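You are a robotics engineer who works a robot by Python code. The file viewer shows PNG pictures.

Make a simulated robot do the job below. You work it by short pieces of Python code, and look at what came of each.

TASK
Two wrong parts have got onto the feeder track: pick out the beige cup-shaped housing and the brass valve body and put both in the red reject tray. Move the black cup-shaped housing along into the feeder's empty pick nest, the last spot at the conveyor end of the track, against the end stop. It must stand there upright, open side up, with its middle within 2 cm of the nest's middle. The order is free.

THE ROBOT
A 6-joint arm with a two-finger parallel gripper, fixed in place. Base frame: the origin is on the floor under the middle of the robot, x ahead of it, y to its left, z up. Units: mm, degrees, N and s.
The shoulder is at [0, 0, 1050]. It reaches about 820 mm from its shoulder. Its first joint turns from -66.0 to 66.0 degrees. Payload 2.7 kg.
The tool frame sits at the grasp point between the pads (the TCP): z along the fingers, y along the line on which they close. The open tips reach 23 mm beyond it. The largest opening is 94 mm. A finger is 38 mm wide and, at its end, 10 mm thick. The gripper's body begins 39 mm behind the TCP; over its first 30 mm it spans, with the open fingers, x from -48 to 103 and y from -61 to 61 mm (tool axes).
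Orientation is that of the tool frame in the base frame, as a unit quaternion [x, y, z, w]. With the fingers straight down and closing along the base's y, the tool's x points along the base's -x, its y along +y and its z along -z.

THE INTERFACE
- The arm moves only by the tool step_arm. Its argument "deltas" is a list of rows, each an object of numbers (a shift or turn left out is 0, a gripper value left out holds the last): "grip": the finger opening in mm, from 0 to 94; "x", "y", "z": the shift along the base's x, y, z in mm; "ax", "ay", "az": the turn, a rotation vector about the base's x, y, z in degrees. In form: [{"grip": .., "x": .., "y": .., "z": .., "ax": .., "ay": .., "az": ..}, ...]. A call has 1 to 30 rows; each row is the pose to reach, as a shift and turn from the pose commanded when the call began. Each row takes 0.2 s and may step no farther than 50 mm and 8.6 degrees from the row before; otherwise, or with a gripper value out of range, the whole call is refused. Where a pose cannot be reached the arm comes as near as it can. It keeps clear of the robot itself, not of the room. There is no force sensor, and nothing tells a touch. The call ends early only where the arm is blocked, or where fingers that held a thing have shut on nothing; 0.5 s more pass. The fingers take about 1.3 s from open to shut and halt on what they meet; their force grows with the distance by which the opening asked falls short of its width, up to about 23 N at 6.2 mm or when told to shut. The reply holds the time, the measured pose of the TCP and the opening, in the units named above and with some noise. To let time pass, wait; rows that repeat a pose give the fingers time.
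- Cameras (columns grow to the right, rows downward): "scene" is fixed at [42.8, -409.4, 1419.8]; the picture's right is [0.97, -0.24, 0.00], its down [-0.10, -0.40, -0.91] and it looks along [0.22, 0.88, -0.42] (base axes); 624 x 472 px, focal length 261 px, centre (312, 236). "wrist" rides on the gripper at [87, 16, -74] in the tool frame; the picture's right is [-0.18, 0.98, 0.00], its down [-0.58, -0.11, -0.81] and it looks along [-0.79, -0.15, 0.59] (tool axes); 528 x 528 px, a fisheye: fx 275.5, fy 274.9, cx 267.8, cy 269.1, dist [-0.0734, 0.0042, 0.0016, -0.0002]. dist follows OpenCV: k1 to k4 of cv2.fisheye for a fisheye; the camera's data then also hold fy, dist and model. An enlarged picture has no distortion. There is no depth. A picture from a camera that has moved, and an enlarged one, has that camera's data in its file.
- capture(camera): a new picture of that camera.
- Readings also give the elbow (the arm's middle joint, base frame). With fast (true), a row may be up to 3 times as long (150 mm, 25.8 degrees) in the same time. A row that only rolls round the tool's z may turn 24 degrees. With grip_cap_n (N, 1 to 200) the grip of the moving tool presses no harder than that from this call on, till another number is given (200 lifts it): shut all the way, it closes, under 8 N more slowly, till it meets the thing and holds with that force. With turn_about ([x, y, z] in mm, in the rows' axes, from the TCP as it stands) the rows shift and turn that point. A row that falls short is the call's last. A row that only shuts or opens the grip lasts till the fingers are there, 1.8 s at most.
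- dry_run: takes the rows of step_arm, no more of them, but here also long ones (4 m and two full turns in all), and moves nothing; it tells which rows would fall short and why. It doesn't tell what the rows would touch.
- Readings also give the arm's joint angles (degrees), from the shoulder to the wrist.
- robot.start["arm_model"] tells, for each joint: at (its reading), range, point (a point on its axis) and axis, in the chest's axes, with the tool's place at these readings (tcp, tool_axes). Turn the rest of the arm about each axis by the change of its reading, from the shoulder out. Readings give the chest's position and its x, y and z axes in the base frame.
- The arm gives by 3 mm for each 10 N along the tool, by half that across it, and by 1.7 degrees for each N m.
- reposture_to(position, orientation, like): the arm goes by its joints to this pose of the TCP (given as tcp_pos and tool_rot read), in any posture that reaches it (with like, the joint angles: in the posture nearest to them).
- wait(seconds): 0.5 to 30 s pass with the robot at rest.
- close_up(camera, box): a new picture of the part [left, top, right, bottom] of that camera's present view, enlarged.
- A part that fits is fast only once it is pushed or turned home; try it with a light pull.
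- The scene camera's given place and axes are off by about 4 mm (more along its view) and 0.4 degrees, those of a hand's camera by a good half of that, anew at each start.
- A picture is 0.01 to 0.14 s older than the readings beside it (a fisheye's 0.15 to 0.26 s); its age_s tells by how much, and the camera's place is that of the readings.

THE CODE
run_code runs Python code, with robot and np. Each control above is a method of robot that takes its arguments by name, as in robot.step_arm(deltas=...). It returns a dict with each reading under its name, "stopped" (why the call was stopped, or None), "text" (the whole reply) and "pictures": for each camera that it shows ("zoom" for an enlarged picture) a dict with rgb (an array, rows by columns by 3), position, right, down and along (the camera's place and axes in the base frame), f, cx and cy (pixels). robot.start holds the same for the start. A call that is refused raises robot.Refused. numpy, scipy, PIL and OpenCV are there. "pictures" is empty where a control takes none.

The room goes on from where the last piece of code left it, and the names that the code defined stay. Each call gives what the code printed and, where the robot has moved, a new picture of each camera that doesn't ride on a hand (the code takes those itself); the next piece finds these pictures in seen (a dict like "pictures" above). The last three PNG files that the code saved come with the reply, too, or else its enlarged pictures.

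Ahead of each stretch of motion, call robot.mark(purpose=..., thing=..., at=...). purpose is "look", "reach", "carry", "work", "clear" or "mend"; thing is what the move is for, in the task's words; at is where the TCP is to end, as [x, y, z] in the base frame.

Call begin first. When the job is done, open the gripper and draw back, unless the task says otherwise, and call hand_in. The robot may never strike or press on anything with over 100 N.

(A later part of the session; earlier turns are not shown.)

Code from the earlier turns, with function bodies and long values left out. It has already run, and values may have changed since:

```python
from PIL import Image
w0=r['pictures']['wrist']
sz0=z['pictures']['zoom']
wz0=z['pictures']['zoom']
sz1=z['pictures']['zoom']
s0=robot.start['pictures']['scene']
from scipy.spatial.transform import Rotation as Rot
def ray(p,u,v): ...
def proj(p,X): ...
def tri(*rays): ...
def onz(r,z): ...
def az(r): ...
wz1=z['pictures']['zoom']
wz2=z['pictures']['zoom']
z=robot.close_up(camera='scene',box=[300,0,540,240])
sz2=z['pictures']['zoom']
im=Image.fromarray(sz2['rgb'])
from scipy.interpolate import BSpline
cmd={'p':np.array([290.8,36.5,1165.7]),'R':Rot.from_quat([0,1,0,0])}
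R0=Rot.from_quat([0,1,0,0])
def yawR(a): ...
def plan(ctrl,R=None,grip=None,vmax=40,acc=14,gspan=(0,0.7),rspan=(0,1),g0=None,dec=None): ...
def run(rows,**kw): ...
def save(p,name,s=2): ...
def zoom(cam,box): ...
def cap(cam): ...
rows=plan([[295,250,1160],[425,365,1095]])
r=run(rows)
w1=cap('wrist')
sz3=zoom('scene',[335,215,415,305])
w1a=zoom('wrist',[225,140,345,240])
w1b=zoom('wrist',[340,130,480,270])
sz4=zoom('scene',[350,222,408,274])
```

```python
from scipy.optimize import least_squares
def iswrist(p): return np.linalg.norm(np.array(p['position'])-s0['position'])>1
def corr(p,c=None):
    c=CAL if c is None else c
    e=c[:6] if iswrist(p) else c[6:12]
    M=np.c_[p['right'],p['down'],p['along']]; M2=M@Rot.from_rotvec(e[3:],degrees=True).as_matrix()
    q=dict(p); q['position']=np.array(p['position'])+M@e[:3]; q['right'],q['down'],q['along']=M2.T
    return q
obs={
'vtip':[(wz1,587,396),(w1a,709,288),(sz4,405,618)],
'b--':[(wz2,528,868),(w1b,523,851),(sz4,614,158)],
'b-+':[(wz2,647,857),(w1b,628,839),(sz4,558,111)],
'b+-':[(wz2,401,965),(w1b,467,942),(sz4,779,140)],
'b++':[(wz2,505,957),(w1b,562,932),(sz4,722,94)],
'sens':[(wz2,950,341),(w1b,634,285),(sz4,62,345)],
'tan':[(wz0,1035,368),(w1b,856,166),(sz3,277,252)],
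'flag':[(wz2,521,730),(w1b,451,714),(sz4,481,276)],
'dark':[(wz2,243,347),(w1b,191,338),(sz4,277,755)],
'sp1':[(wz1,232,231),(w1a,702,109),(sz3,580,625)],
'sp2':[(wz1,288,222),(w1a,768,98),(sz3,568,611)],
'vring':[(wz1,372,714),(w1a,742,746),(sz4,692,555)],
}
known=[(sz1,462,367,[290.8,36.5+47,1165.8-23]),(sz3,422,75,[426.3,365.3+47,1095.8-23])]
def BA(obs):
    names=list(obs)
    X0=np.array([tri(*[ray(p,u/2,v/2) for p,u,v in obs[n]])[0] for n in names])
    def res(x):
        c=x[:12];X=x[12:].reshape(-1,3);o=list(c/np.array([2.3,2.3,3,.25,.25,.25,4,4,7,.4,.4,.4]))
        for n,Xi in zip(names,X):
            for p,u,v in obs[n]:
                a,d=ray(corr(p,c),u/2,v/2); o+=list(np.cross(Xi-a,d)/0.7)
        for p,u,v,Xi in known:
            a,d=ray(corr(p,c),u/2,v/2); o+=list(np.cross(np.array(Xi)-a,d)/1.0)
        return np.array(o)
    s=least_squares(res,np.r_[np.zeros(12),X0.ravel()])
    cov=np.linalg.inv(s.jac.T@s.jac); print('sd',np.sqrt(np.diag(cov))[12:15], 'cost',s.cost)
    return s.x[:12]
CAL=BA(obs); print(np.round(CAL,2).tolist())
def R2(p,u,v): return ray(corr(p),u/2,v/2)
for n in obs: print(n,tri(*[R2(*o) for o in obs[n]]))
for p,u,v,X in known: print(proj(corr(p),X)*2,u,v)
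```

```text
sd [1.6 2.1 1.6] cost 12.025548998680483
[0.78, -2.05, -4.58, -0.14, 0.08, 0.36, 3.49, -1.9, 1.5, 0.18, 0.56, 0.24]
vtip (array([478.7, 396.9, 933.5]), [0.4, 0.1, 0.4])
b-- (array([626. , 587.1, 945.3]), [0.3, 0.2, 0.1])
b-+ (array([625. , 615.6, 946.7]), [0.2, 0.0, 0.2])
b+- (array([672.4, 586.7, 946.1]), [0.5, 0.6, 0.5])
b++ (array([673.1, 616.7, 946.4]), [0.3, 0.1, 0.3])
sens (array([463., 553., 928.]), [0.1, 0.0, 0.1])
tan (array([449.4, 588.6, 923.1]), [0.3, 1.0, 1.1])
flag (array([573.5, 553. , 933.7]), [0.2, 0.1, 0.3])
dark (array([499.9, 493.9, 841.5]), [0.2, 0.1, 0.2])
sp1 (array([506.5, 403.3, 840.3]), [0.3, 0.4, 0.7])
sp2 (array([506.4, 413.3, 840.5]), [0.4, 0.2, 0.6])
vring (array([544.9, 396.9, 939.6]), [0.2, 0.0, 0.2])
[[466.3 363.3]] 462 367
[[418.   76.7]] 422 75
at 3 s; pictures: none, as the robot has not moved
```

```python
def fitcircle(pts,x0):
    def res(x):
        o=[]
        for p,u,v in pts:
            r=R2(p,u,v); Q=onz(r,x[2]); o.append(np.hypot(Q[0]-x[0],Q[1]-x[1])-x[3])
        return o
    s=least_squares(res,x0); return s.x,np.round(s.fun,1)
blk=[(w1a,95,705),(w1a,320,528),(w1a,542,705),(w1a,320,883),(w1a,160,582),(w1a,480,832),(sz4,597,690),(sz4,908,700),(sz4,750,611),(sz4,760,765),(wz0,157,668),(wz0,311,618),(wz0,200,695),(wz1,293,615),(wz1,200,563)]
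print('black',fitcircle(blk,[530,340,940,30]))
bg=[(w1b,320,605),(w1b,230,538),(w1b,66,670),(w1b,290,675),(w1b,140,565),(sz4,325,402),(sz4,602,415),(sz4,460,344),(sz4,470,469),(wz2,177,725),(wz2,510,595),(wz2,225,756),(wz2,455,563),(wz2,370,718)]
print('beige',fitcircle(bg,[530,460,940,30]))
vr=[(w1a,602,750),(w1a,884,730),(w1a,725,853),(w1a,755,632),(sz4,597,553),(sz4,788,562),(wz1,238,765),(wz1,507,665)]
print('valve ring',fitcircle(vr,[545,397,940,20]))
print('rail end top outer',tri(R2(w1b,262,458),R2(sz4,272,456),R2(wz2,488,490)))
print('stop top near +x',tri(R2(w1b,475,675),R2(sz4,443,297),R2(wz2,548,690)))
print('stop top far +x',tri(R2(w1b,512,668),R2(sz4,428,281),R2(wz2,588,684)))
print('nest rail top inner +x',tri(R2(w1b,468,651),R2(sz4,424,319),R2(wz2,540,659)))
for z in (905,908,911,914):
    print(z,'floor corner',onz(R2(w1b,462,638),z),onz(R2(wz2,527,641),z),'floor/stop',onz(R2(w1b,556,420),z),onz(R2(sz4,200,368),z),onz(R2(sz4,330,353),z),onz(R2(wz2,740,456),z))
    print('   far floor edge',onz(R2(w1a,20,812),z),onz(R2(w1a,1040,670),z),onz(R2(wz1,560,648),z))
for z in (920,923,926):
    print(z,'near rail top',onz(R2(w1a,10,447),z),onz(R2(w1a,10,482),z),onz(R2(wz1,100,477),z),onz(R2(wz1,100,502),z),'far rail',onz(R2(w1a,10,875),z),onz(R2(w1a,10,897),z),onz(R2(wz1,600,696),z),onz(R2(wz1,600,716),z))
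print('tray near corner',tri(R2(wz0,418,396),R2(sz1,390,472),R2(w1,368,203)))
print('tray far corner',tri(R2(sz1,165,189),R2(w1,952,187)))
```

```text
black (array([527.8, 339.6, 941.2,  31.3]), array([-0.7,  0.1, -0.5, -0.2, -0.7, -0.1,  1.2, -1. ,  1.5,  1. ,  0.6,
       -0.7,  0.4, -0.6, -0.4]))
beige (array([528. , 472. , 942.3,  31.4]), array([-0.5, -0.3, -0.7, -0.1,  0.1,  0.1, -0.6,  1.4,  1.4, -0.3, -1.2,
       -0.2,  0.4,  0.4]))
valve ring (array([545.3, 396.8, 939.6,  20. ]), array([-0.4, -0.3,  0.4,  0.1,  0.4,  0. , -0. , -0.2]))
rail end top outer (array([487.9, 485.7, 927.3]), [0.3, 0.3, 0.4])
stop top near +x (array([567.7, 560.7, 925.3]), [0.2, 0.3, 0.2])
stop top far +x (array([568.1, 570.7, 924.8]), [0.3, 0.4, 0.3])
nest rail top inner +x (array([562.4, 559.2, 919.8]), [0.9, 0.5, 1.2])
905 floor corner [571.7 566.4 905. ] [568.8 571.  905. ] floor/stop [505.4 565.3 905. ] [511.  576.5 905. ] [546.2 576.3 905. ] [509.5 571.4 905. ]
   far floor edge [567.9 279.9 905. ] [569.8 445.4 905. ] [571.6 463.4 905. ]
908 floor corner [569.  564.3 908. ] [565.5 566.3 908. ] floor/stop [503.5 563.2 908. ] [508.3 570.8 908. ] [543.3 570.5 908. ] [506.7 566.7 908. ]
   far floor edge [565.2 281.1 908. ] [567.2 444.7 908. ] [568.2 459.8 908. ]
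911 floor corner [566.3 562.3 911. ] [562.2 561.7 911. ] floor/stop [501.5 561.2 911. ] [505.6 565.  911. ] [540.4 564.8 911. ] [503.9 562.1 911. ]
   far floor edge [562.6 282.3 911. ] [564.5 444.  911. ] [564.9 456.1 911. ]
914 floor corner [563.6 560.2 914. ] [558.9 557.1 914. ] floor/stop [499.6 559.1 914. ] [502.9 559.3 914. ] [537.5 559.1 914. ] [501.1 557.5 914. ]
   far floor edge [559.9 283.4 914. ] [561.8 443.3 914. ] [561.6 452.4 914. ]
920 near rail top [491.9 305.2 920. ] [497.1 303.5 920. ] [493.5 336.5 920. ] [499.5 339.2 920. ] far rail [567.6 279.8 920. ] [572.4 278.2 920. ] [570.6 461.4 920. ] [576.7 465.1 920. ]
923 near rail top [490.1 306.1 923. ] [495.1 304.4 923. ] [490.8 333.9 923. ] [496.7 336.6 923. ] far rail [564.8 281.  923. ] [569.5 279.4 923. ] [567.1 457.6 923. ] [573.2 461.2 923. ]
926 near rail top [488.2 307.  926. ] [493.2 305.4 926. ] [488.  331.2 926. ] [493.9 333.9 926. ] far rail [562.  282.3 926. ] [566.7 280.7 926. ] [563.6 453.7 926. ] [569.7 457.4 926. ]
tray near corner (array([380.2, 312.4, 976.1]), [0.5, 0.5, 0.6])
tray far corner (array([383.2, 555.2, 974.4]), [1.4, 1.4])
at 3 s; pictures: none, as the robot has not moved
```

```python
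w1c=zoom('wrist',[370,20,490,120]); save(w1c,'a.png')
w1d=zoom('wrist',[140,10,260,120]); save(w1d,'b.png')
save(sz0,'c.png')
for uv in [(147,202),(286,185),(351,266),(180,294)]:
    print(onz(ray(corr(sz0),*uv),975.5))
print('floor far corner',tri(R2(sz1,148,317),R2(w1,880,137)))
```

```text
[181.2 548.4 975.5]
[384.4 555.3 975.5]
[382.6 312.6 975.5]
[177.9 302.8 975.5]
floor far corner (array([375.4, 547.7, 921. ]), [1.0, 1.0])
at 3 s; pictures: a.png, b.png, c.png
```

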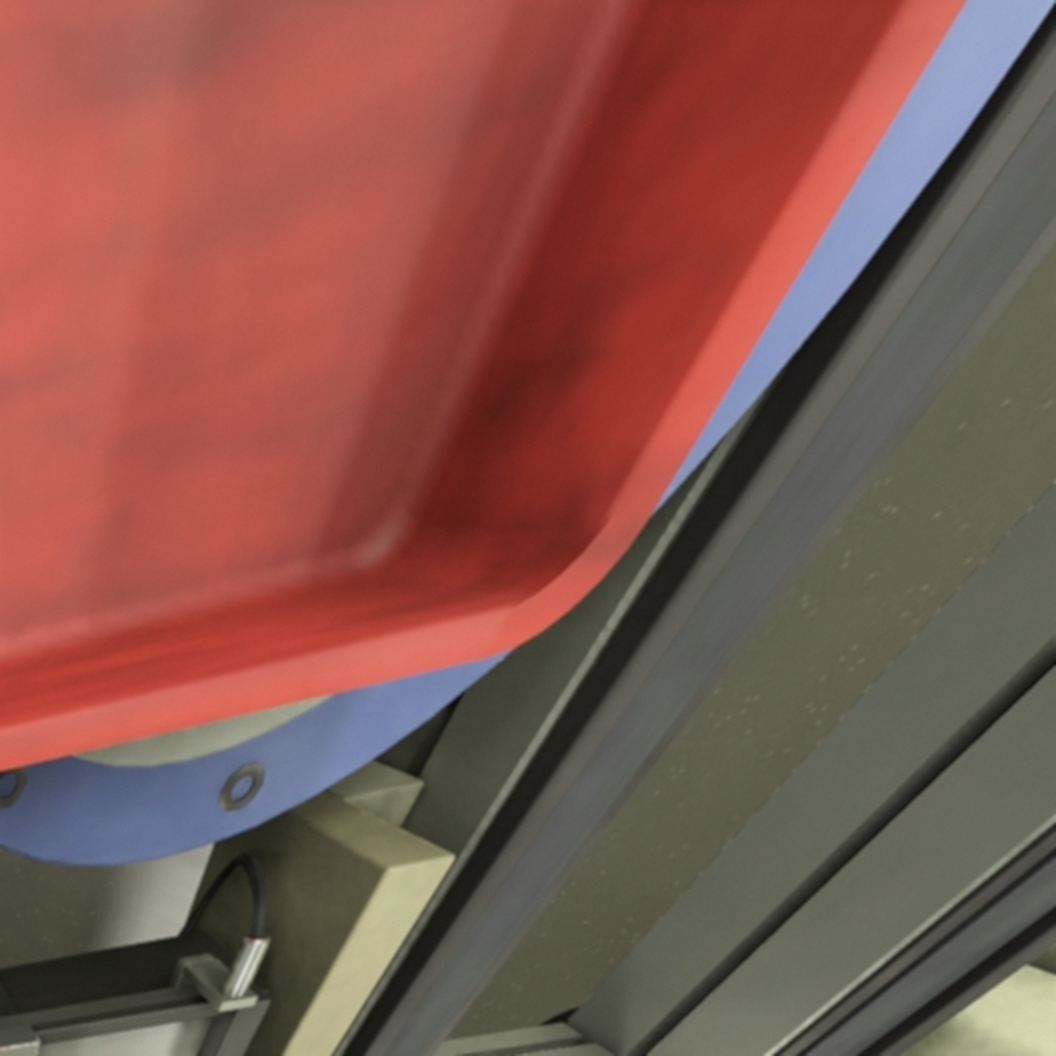

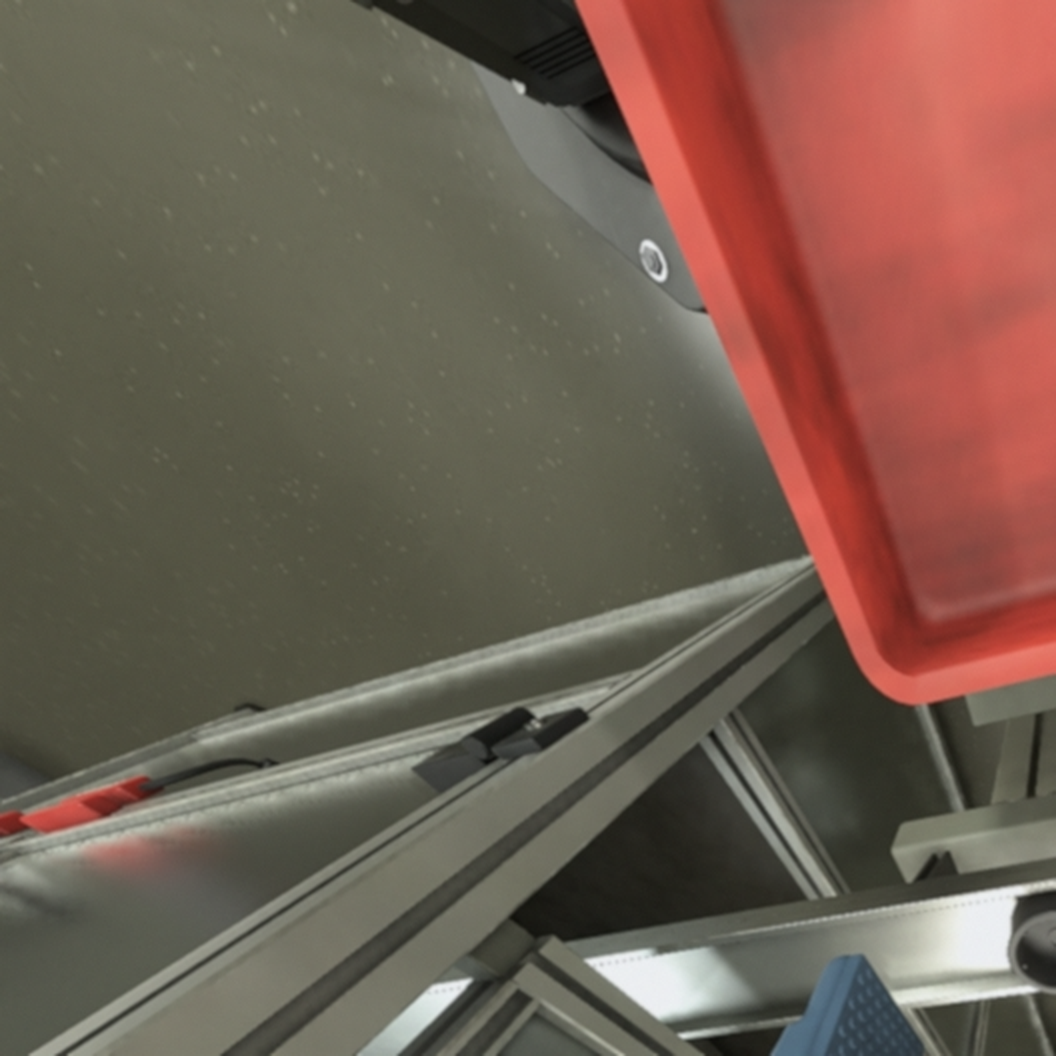

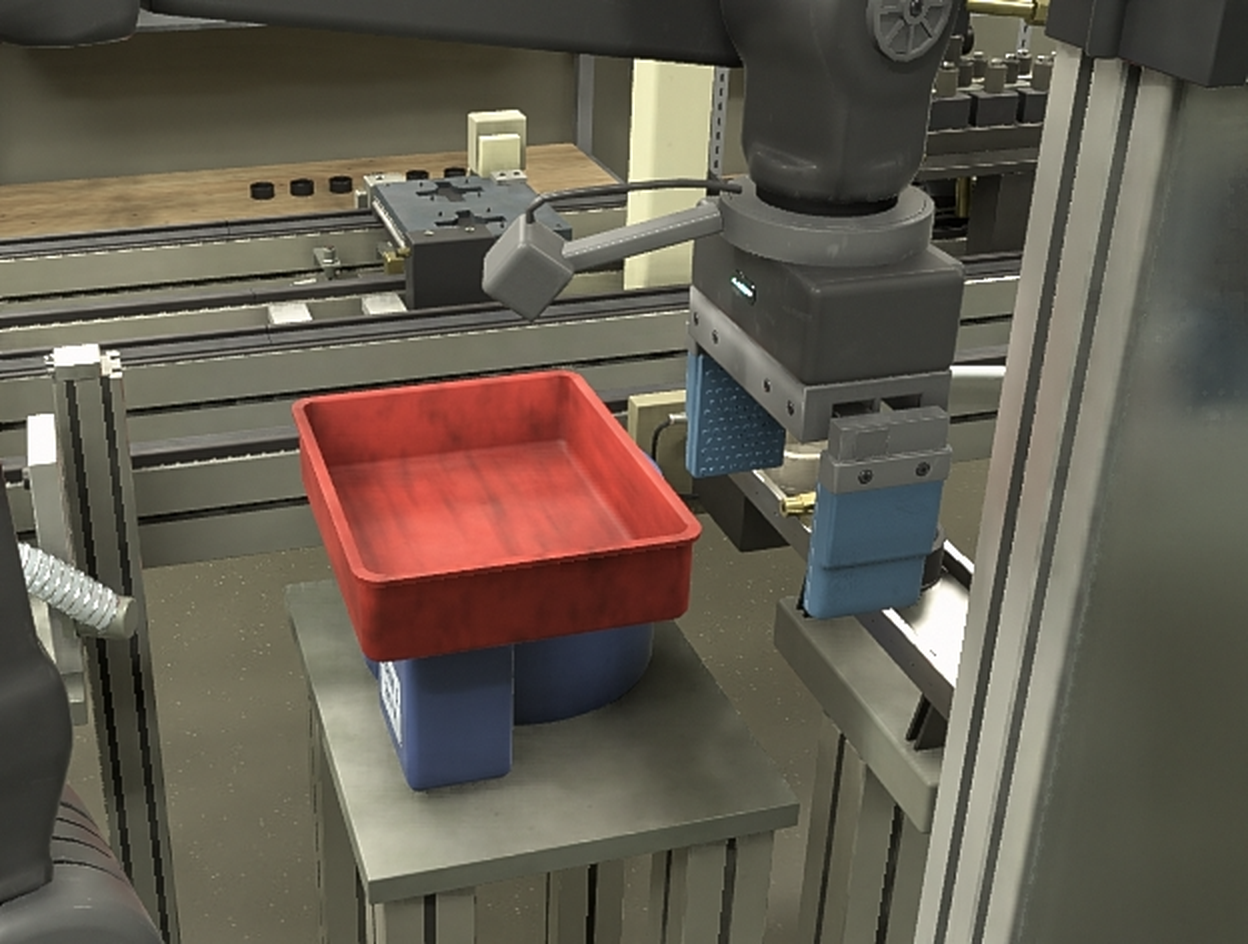

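```python
def TR(yaw,tilt): return Rot.from_euler('z',yaw,degrees=True)*Rot.from_euler('y',-tilt,degrees=True)*R0
def row_to(p,R):
    d=np.array(p,float)-cmd['p']; a=(R*cmd['R'].inv()).as_rotvec(degrees=True)
    return dict(x=d[0],y=d[1],z=d[2],ax=a[0],ay=a[1],az=a[2])
for name,p,y,t in [('beige vertical',[528,472,945],0,0),('beige',[528,472,951],30,30),('tray1',[315,470,957],45,30),('black',[528,340,958],60,42),('nest',[527.5,529,958],45,42),('valve',[540,397,947],0,20),('tray2',[315,380,945],20,20)]:
    R=TR(y,t); wr=np.array(p)-172*R.apply([0,0,1])
    print(name,R.apply([0,0,100]),'wrist dist',round(np.linalg.norm(wr-[0,0,1050.6]),1),'cam',p+R.apply([87,16,-74]),robot.dry_run(deltas=[row_to(p,R)])['text'])
print('floor corners',tri(R2(sz1,148,317),R2(w1c,378,545)), tri(R2(w1d,930,607),R2(wz0,500,277)))
print('outer bottom',tri(R2(wz0,335,305),R2(sz1,367,622)))
```

```text
beige vertical [   0.    0. -100.] wrist dist 711.3 cam [ 441.  488. 1019.] would fall short: row 1 (row 1: the arm is stretched; short by 115.0 mm and 0.0 degrees; no clear posture reaches the last pose from here)
beige [ 43.3  25.  -86.6] wrist dist 626.2 cam [422.7 429.7 971.6] every row is in reach
tray1 [ 35.4  35.4 -86.6] wrist dist 484.9 cam [224.2 401.9 977.6] every row is in reach
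black [ 33.5  57.9 -74.3] wrist dist 529.5 cam [457.1 249.1 954.8] every row is in reach
nest [ 47.3  47.3 -74.3] wrist dist 632.9 cam [435.5 459.6 954.8] every row is in reach
valve [ 34.2   0.  -94. ] wrist dist 626.5 cam [432.9 413.  986.8] every row is in reach
tray2 [ 32.1  11.7 -94. ] wrist dist 447.3 cam [208.9 358.4 984.8] every row is in reach
floor corners (array([374. , 540.9, 924.3]), [0.2, 0.2]) (array([362.7, 332.8, 954.4]), [4.7, 4.7])
outer bottom (array([379. , 319.1, 914.9]), [0.2, 0.2])
at 3 s; pictures: scene
```

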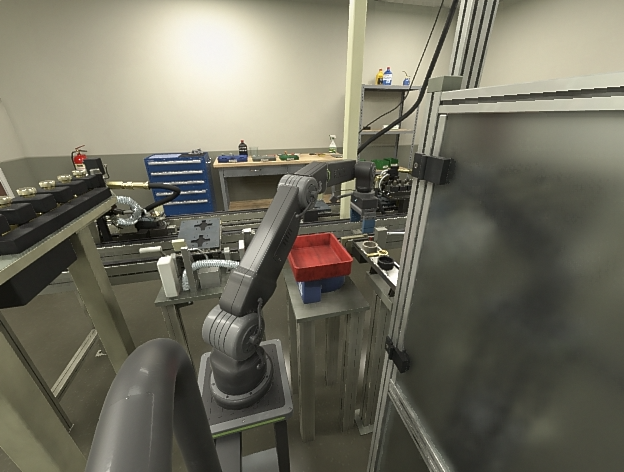

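```python
rows=plan([[505,455,1060],[523,468.5,992]],R=TR(35,31),grip=76,vmax=32,acc=12)
print(robot.dry_run(deltas=rows)['text'])
robot.mark(purpose='reach',thing='beige cup-shaped housing',at=[530,473,954])
r=run(rows); print(r['text']); r2=r
w2=cap('wrist'); save(w2,'a.png')
w2a=zoom('wrist',[190,90,370,270]); save(w2a,'b.png')
sz5=zoom('scene',[335,205,415,285]); save(sz5,'c.png')
```

```text
every row is in reach
9 rows; stopped None tcp [523.5, 468.2, 991.5] cmd [523.  468.5 992. ] rot [-0.289, 0.92, 0.078, 0.253] gap 76.2 t 5.3
time_s: 5.3
tcp_pos: [523.5, 468.2, 991.5]
tool_rot: [-0.289, 0.92, 0.078, 0.253]
finger_gap: 76.2
joint angles: [-47.3, 60.9, 0.0, 42.8, -9.0, 46.4, 17.0]
elbow: [200.3, 212.4, 1180.3]
joints allow a turn about the tool's z of: [150.0, -190.0]
chest position: [-0.0, 0.2, 1050.6]
chest axes: [[1.0, 0.0, 0.0], [0.0, 1.0, 0.0], [0.0, 0.0, 1.0]]
at 5 s; pictures: scene, a.png, b.png, c.png
```

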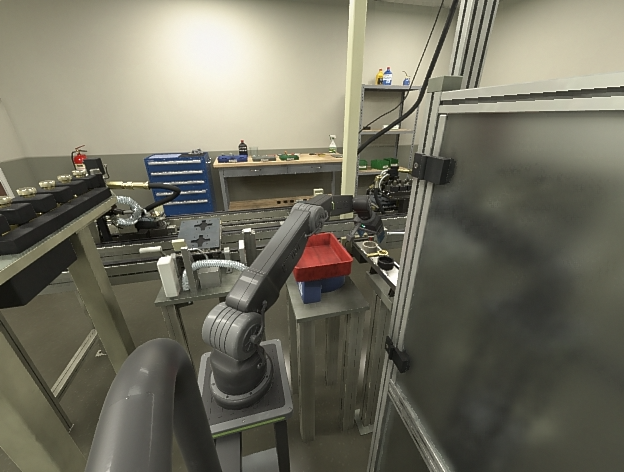

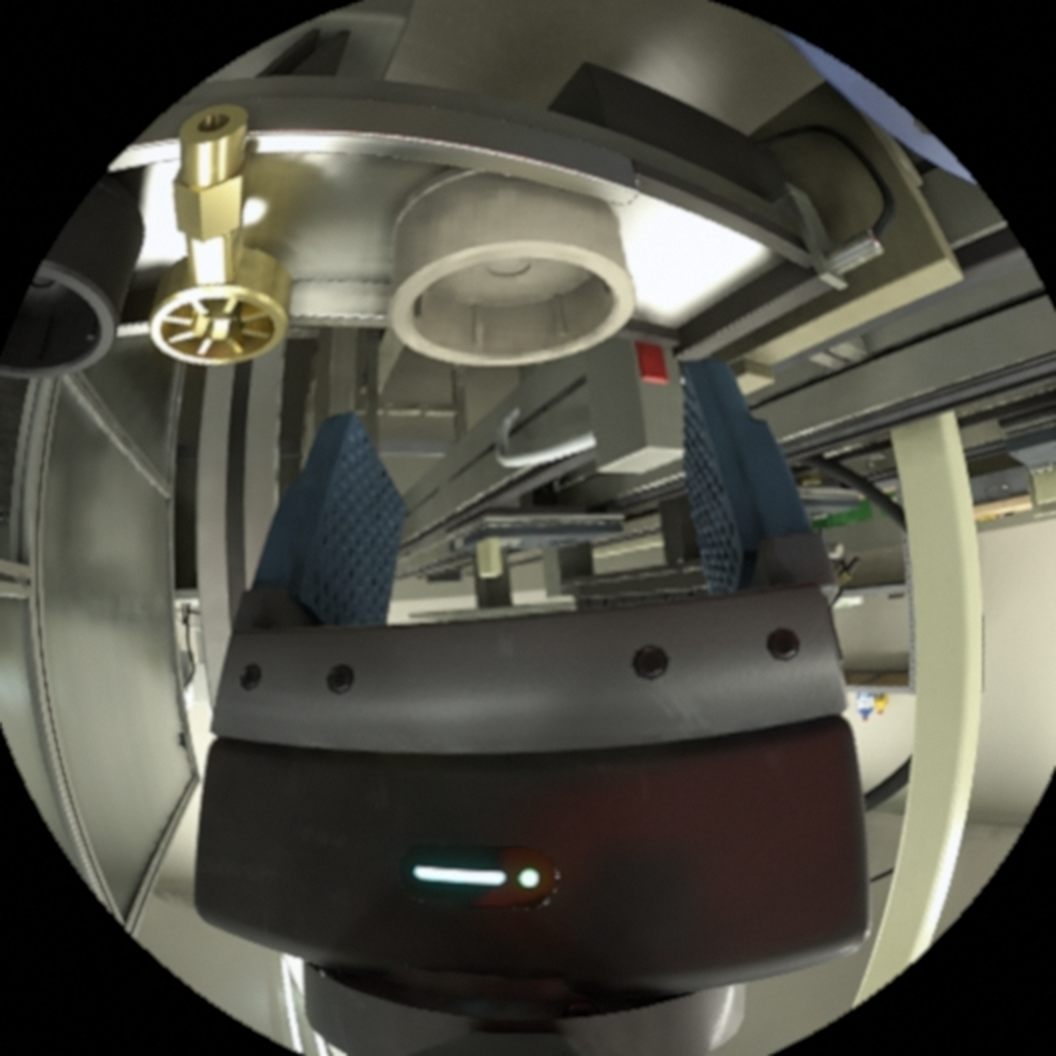

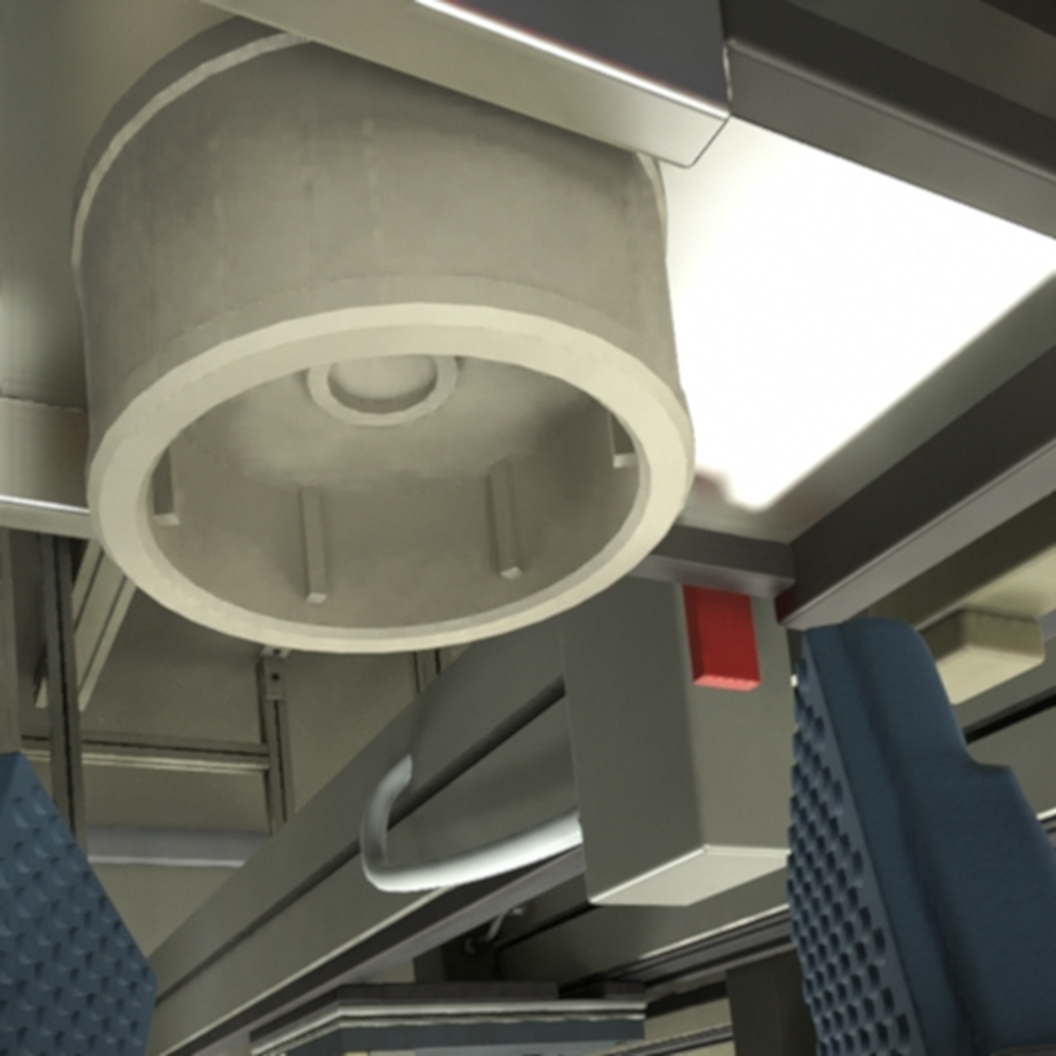

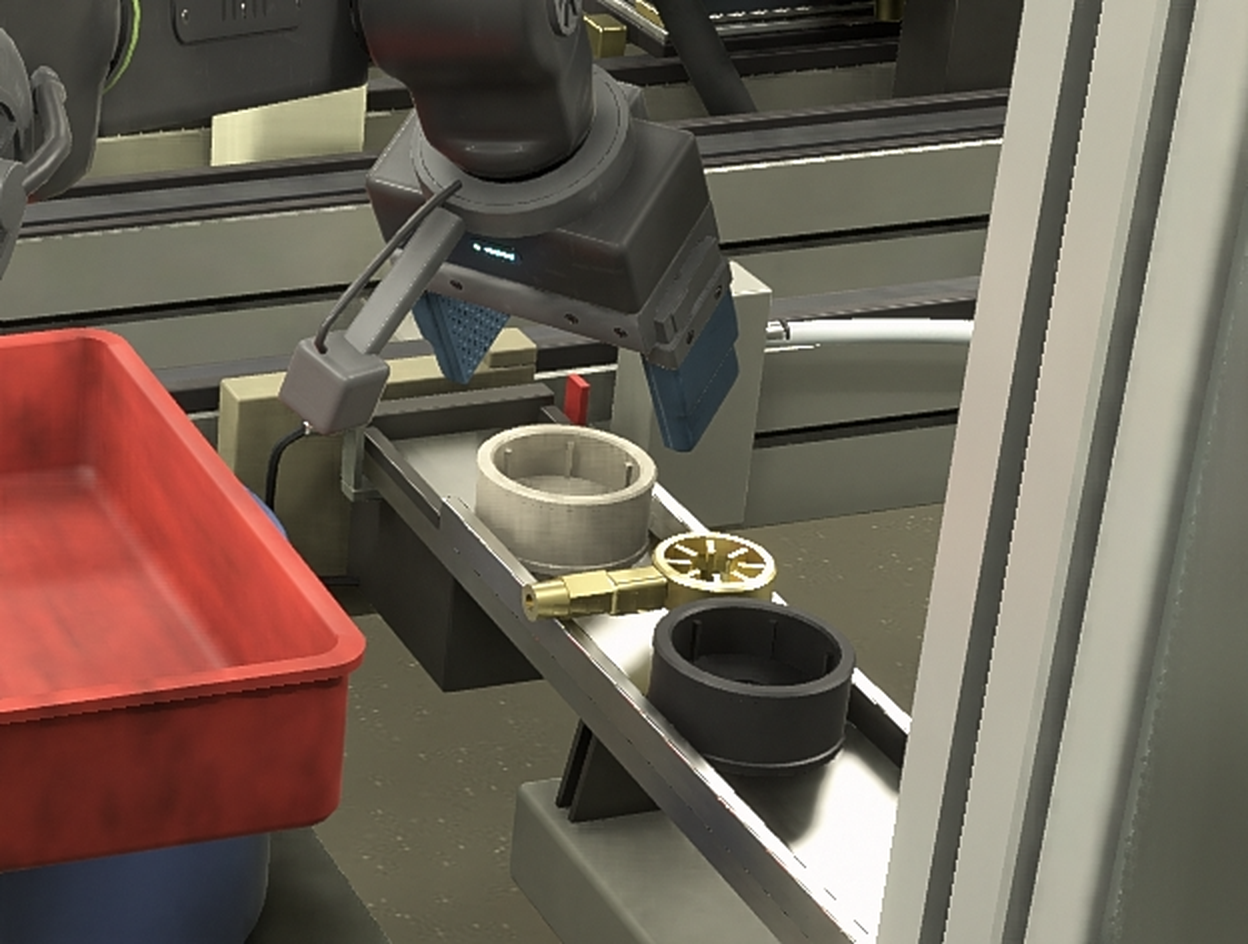

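```python
obs['vtip'].append((w2,213,123)); obs['b--'].append((w2a,706,847)); obs['b+-'].append((w2a,591,902)); obs['b++'].append((w2a,688,905))
obs['flag'].append((w2a,726,682)); obs['dark'].append((w2,586,63)); obs['sens'].append((w2,876,242)); obs['tan'].append((w2,946,258))
obs['rail']=[(w1b,262,458),(sz4,272,456),(wz2,488,490),(w2a,729,114)]
obs['nrail']=[(w1b,468,651),(sz4,424,319),(w2a,794,580)]
def toolpt(r,t): return np.array(r['tcp_pos'])+Rot.from_quat(r['tool_rot']).apply(t)
for t in ([19,38.1,23],[19,-38.1,23]): print(proj(corr(w2a),toolpt(r2,t))*2,proj(w2a,toolpt(r2,t))*2)
CAL=BA(obs); print(np.round(CAL,2).tolist())
for t in ([19,38.1,23],[19,-38.1,23],[-19,-38.1,23]): print(proj(corr(w2a),toolpt(r2,t))*2, proj(corr(sz5),toolpt(r2,t))*2)
for n in obs: print(n,tri(*[R2(*o) for o in obs[n]]))
bg2=[(w2a,98,490),(w2a,400,303),(w2a,686,450),(w2a,380,652),(w2a,200,355),(w2a,600,348),(w2a,600,590),(w2a,180,612)]
print('beige',fitcircle(bg2+[b for b in bg if b[0] is not sz4],[530,460,940,30]))
```

```text
[[794.3 641.2]] [[822.1 606.4]]
[[ 31.3 764. ]] [[ 27.5 732.7]]
sd [0.8 1.3 1.3] cost 29.140319335017068
[-3.36, -1.74, -2.02, 0.17, -0.01, 0.34, 0.28, -7.12, -5.27, -0.28, 0.75, 0.41]
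[[849.6 635.3]] [[457.8 381.3]]
[[ 66.8 761.6]] [[652.4 441.6]]
[[199.2 995.5]] [[702.5 359.5]]
vtip (array([478.9, 392.3, 930.8]), [0.6, 0.4, 0.7, 0.1])
b-- (array([628.1, 583.9, 940.6]), [0.5, 0.7, 0.1, 0.3])
b-+ (array([626.9, 612.2, 942.2]), [0.4, 0.3, 0.1])
b+- (array([674.8, 583.4, 941.2]), [0.8, 1.0, 0.5, 0.3])
b++ (array([675.7, 614. , 941.2]), [0.2, 0.6, 0.3, 0.7])
sens (array([463.9, 549.5, 924.2]), [0.2, 0.3, 0.2, 0.5])
tan (array([450.4, 585.6, 919.1]), [0.3, 1.2, 1.3, 0.2])
flag (array([575.2, 549.6, 929.1]), [0.4, 0.6, 0.3, 0.8])
dark (array([500.1, 489.5, 837.7]), [0.1, 0.3, 0.2, 0.4])
sp1 (array([506.6, 398.6, 836.9]), [0.5, 0.3, 0.7])
sp2 (array([506.6, 408.7, 837.1]), [0.6, 0.1, 0.6])
vring (array([545.3, 392.1, 936.7]), [0.6, 0.2, 0.5])
rail (array([488.3, 481.2, 924.2]), [0.3, 0.5, 0.4, 0.5])
nrail (array([564.1, 555.9, 915.7]), [0.9, 0.3, 0.8])
beige (array([529.6, 468.1, 937.9,  31.2]), array([-0.4,  0.9, -1.1,  0.2,  0.9, -0.6, -0.3, -0.5, -0.1, -0.4, -0.2,
        0.6,  0.1, -0.5, -0.2, -0.1,  0.7,  1.1]))
at 5 s; pictures: none, as the robot has not moved
```

```python
def key(p): return tuple(np.round(np.array(p['position'])/1).astype(int))
for n,p in dict(w0=w0,wz0=wz0,wz1=wz1,wz2=wz2,w1=w1,w1a=w1a,w1b=w1b,w1c=w1c,w2=w2,w2a=w2a).items(): print(n,p['position'],(np.array(p['along'])*1000),(np.array(p['right'])*1000))
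w2b=zoom('wrist',[140,190,220,270]); save(w2b,'a.png')
w2c=zoom('wrist',[60,40,200,190]); save(w2c,'b.png')
w2d=zoom('wrist',[280,20,490,200]); save(w2d,'c.png')
for p in (w2b,w2c,w2d): print(p['position'])
```

```text
w0 [ 204.6   53.5 1238.1] [ 791.8 -149.3 -592.3] [184.5 982.8  -1. ]
wz0 [ 204.6   53.5 1238.1] [ 791.8 -149.3 -592.3] [184.5 982.8  -1. ]
wz1 [ 204.6   53.5 1238.1] [ 791.8 -149.3 -592.3] [184.5 982.8  -1. ]
wz2 [ 204.6   53.5 1238.1] [ 791.8 -149.3 -592.3] [184.5 982.8  -1. ]
w1 [ 339.2  381.1 1169.1] [ 792.3 -150.4 -591.3] [185.4 982.7  -1.6]
w1a [ 339.2  381.1 1169.1] [ 792.3 -150.4 -591.3] [185.4 982.7  -1.6]
w1b [ 339.2  381.1 1169.1] [ 792.3 -150.4 -591.3] [185.4 982.7  -1.6]
w1c [ 339.2  381.1 1169.1] [ 792.3 -150.4 -591.3] [185.4 982.7  -1.6]
w2 [ 420.9  417.5 1009.3] [ 892.1  440.2 -102.1] [-432.3  897.1   92.1]
w2a [ 420.9  417.5 1009.3] [ 892.1  440.2 -102.1] [-432.3  897.1   92.1]
[ 420.9  417.5 1009.3]
[ 420.9  417.5 1009.3]
[ 420.9  417.5 1009.3]
at 5 s; pictures: a.png, b.png, c.png
```

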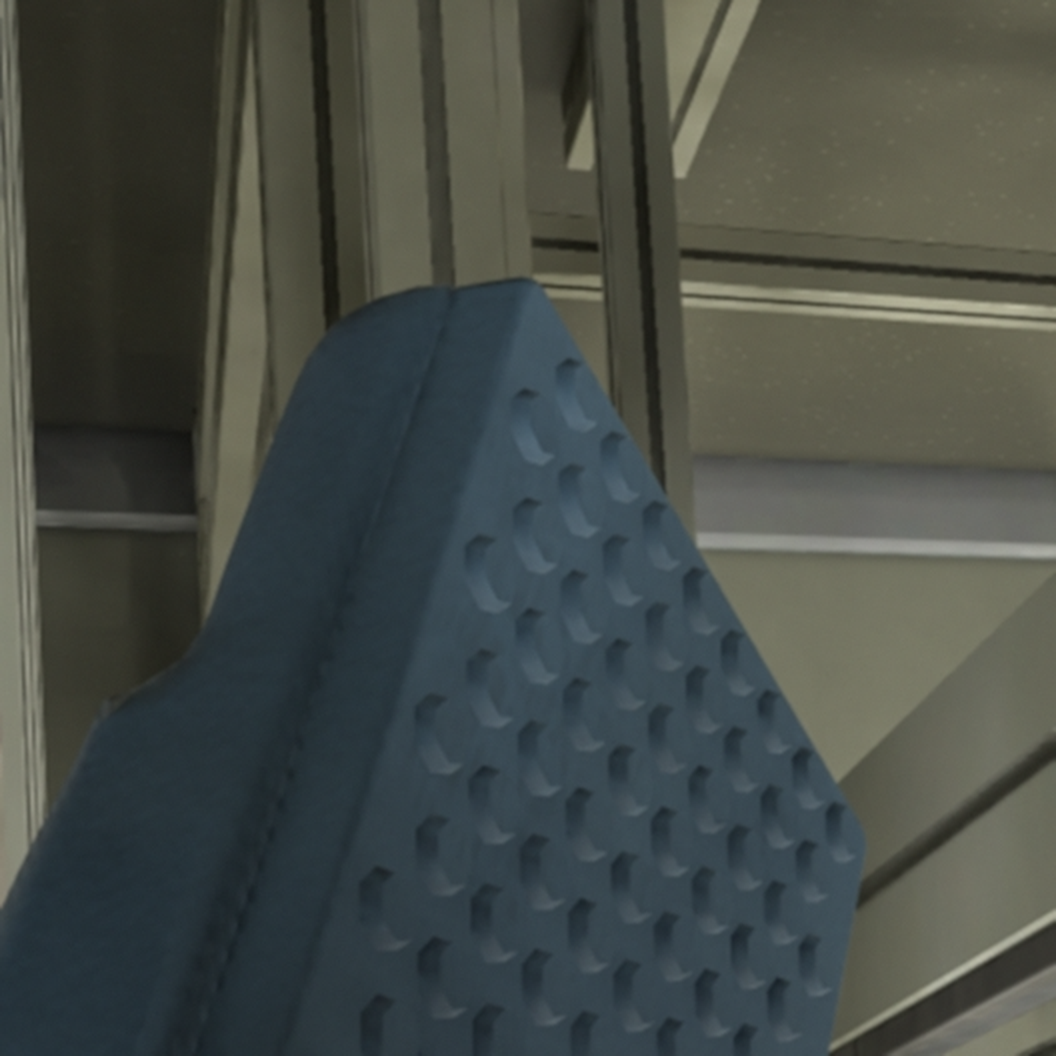

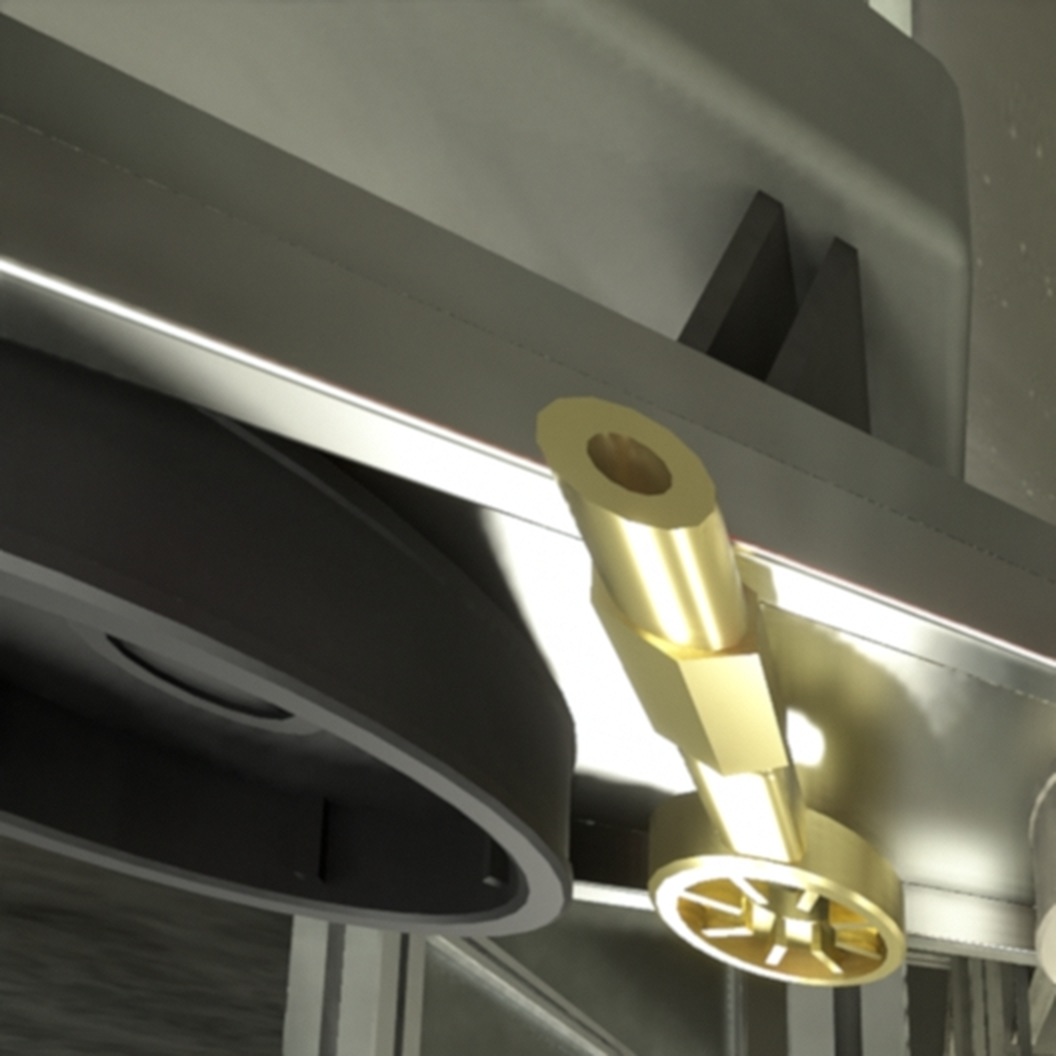

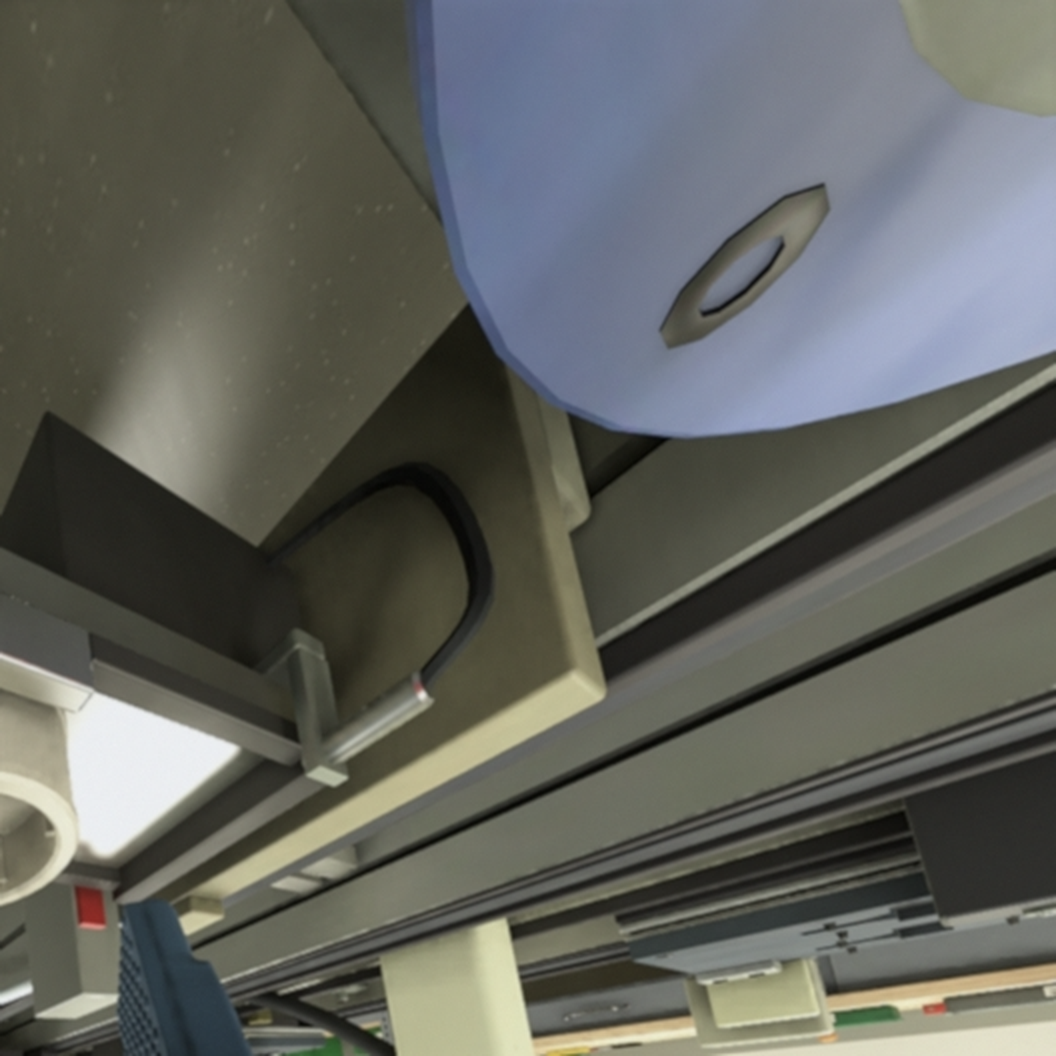

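```python
obs['vtip'][-1]=(w2c,629,463); obs['dark'][-1]=(w2d,48,411); obs['sens'][-1]=(w2d,424,689); obs['tan'][-1]=(w2d,573,668)
obs['sp1'].append((w2c,771,197)); obs['sp2'].append((w2c,846,244))
Mt=R0.inv().as_matrix()@np.c_[w0['right'],w0['down'],w0['along']]; Mt1=R0.inv().as_matrix()@np.c_[w1['right'],w1['down'],w1['along']]
Mt=Rot.from_matrix((Mt+Mt1)/2).as_matrix(); ct=np.array([87,16,-73.7])
def intool(p):
    q=dict(p); q['position']=ct; q['right'],q['down'],q['along']=Mt.T; return q
fobs=[(w2a,803,628,1,1,76.2),(w2b,534,278,1,-1,76.2),(w2b,866,835,-1,-1,76.2),(w1b,113,583,1,1,94.2)]
VN={}
def corr(p,c=None,vn=None):
    c=CAL if c is None else c; vn=VN if vn is None else vn
    e=np.array(c[:6] if iswrist(p) else c[6:12])+vn.get(key(p),0)
    M=np.c_[p['right'],p['down'],p['along']]; M2=M@Rot.from_rotvec(e[3:],degrees=True).as_matrix()
    q=dict(p); q['position']=np.array(p['position'])+M@e[:3]; q['right'],q['down'],q['along']=M2.T
    return q
def BA2():
    global CAL,VN
    names=list(obs); keys=sorted({key(p) for n in names for p,_,_ in obs[n] if iswrist(p)}); nk=len(keys)
    X0=np.array([tri(*[R2(*o) for o in obs[n]])[0] for n in names])
    def un(x): return x[:12],x[12:15],{k:x[15+6*i:21+6*i] for i,k in enumerate(keys)},x[15+6*nk:].reshape(-1,3)
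    def res(x):
        c,f,vn,X=un(x);o=list(c/np.array([2.3,2.3,3,.25,.25,.25,4,4,7,.4,.4,.4]))+list(f/0.7)
        for k in keys: o+=list(vn[k]/np.array([.7,.7,.7,.1,.1,.1]))
        for n,Xi in zip(names,X):
            for p,u,v in obs[n]:
                a,d=ray(corr(p,c,vn),u/2,v/2); o+=list(np.cross(Xi-a,d)/(0.3+np.linalg.norm(Xi-a)*0.0007))
        for p,u,v,Xi in known:
            a,d=ray(corr(p,c,vn),u/2,v/2); o+=list(np.cross(np.array(Xi)-a,d)/1.2)
        for p,u,v,sx,sy,g in fobs:
            a,d=ray(corr(intool(p),c,{}),u/2,v/2); o+=list(np.cross(np.array([sx*(18.7+f[0]),sy*(g/2+0.3+f[1]),22.7+f[2]])-a,d)/0.4)
        return np.array(o)
    s=least_squares(res,np.r_[np.zeros(15+6*nk),X0.ravel()])
    cov=np.linalg.inv(s.jac.T@s.jac); print('sd',np.sqrt(np.diag(cov))[-3:], 'cost',s.cost)
    CAL,f,VN,X=un(s.x); print(np.round(CAL,2).tolist(),f,VN)
BA2()
for n in obs: print(n,tri(*[R2(*o) for o in obs[n]]))
print('beige',fitcircle(bg2+[b for b in bg if b[0] is not sz4],[530,460,940,30]))
print('black',fitcircle([b for b in blk if b[0] is not sz4]+[(w2c,572,890),(w2c,460,937),(w2c,100,585)],[530,340,940,30]))
print('ring',fitcircle(vr+[(w2c,650,885),(w2c,906,950),(w2c,830,986)],[545,397,940,20]))
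```

```text
sd [1.8 1.7 1.6] cost 15.021900968397004
[1.98, -1.67, -1.75, 0.05, 0.15, 0.01, 5.94, -4.51, 2.83, -0.08, 0.38, 0.17] [-0.5 -0.4  0. ] {(np.int64(205), np.int64(54), np.int64(1238)): array([ 0.1,  0.3, -0.1, -0.1,  0. ,  0. ]), (np.int64(339), np.int64(381), np.int64(1169)): array([-0.4, -0.8, -0.7,  0.1,  0. , -0.1]), (np.int64(421), np.int64(418), np.int64(1009)): array([-0.1,  0.5,  0.9, -0. , -0.1,  0. ])}
vtip (array([478.2, 397.2, 931.6]), [0.4, 0.3, 0.7, 0.2])
b-- (array([624.1, 587.3, 942.5]), [0.3, 0.1, 0.3, 0.2])
b-+ (array([623.1, 616. , 943.6]), [0.1, 0.3, 0.4])
b+- (array([670.3, 587.1, 943.2]), [0.5, 0.1, 0.5, 0.3])
b++ (array([670.8, 617.2, 943.3]), [0.4, 0.4, 0.1, 0.5])
sens (array([461.8, 552.9, 925.5]), [0.1, 0.1, 0.1, 0.2])
tan (array([448.7, 589.3, 919.8]), [0.1, 1.0, 1.5, 0.4])
flag (array([572. , 553.2, 930.9]), [0.3, 0.1, 0.2, 0.4])
dark (array([498.4, 493.6, 839.3]), [0.2, 0.2, 0.2, 0.4])
sp1 (array([505.5, 403.3, 838.4]), [0.3, 0.3, 0.7, 0.2])
sp2 (array([505.4, 413.2, 838.7]), [0.3, 0.2, 0.6, 0.1])
vring (array([544.3, 397.6, 937.5]), [0.2, 0.1, 0.2])
rail (array([487. , 485.8, 925.1]), [0.2, 0.3, 0.4, 0.1])
nrail (array([560.9, 559.3, 917.7]), [0.4, 0.1, 0.3])
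beige (array([527.4, 472.3, 939.9,  30.9]), array([-0.8,  0.6, -1. ,  0.7,  0.4, -0.6, -0. , -0.3, -0. ,  0.1, -0.4,
        0.2,  0.4, -0. , -0.6, -0.1,  1. ,  0.4]))
black (array([528.2, 340.3, 939. ,  31.1]), array([-0.5,  0.3, -0.3, -0.3, -0.5, -0.2,  0.4, -0.1, -0. ,  0. ,  0.2,
       -0.4,  0.9,  0.5]))
ring (array([544.4, 397.3, 938.1,  19.9]), array([-0.6, -0.2, -0.1,  0.3,  0.7, -0.1,  0.3, -0.6, -0.1, -0.1,  0.5]))
at 5 s; pictures: none, as the robot has not moved
```

```python
rows=plan([[528.5,473.1,972],[529.2,473.8,953]],vmax=16,acc=8)
rows.append(dict(rows[-1],grip=50))
r=run(rows); r3=r
w3=cap('wrist'); save(w3,'a.png')
sz6=zoom('scene',[335,205,415,285]); save(sz6,'c.png')
```

```text
6 rows; stopped None tcp [530.2, 475.1, 953.4] cmd [529.2 473.8 953. ] rot [-0.292, 0.919, 0.081, 0.253] gap 58.6 t 7.3
at 7 s; pictures: scene, a.png, c.png
```

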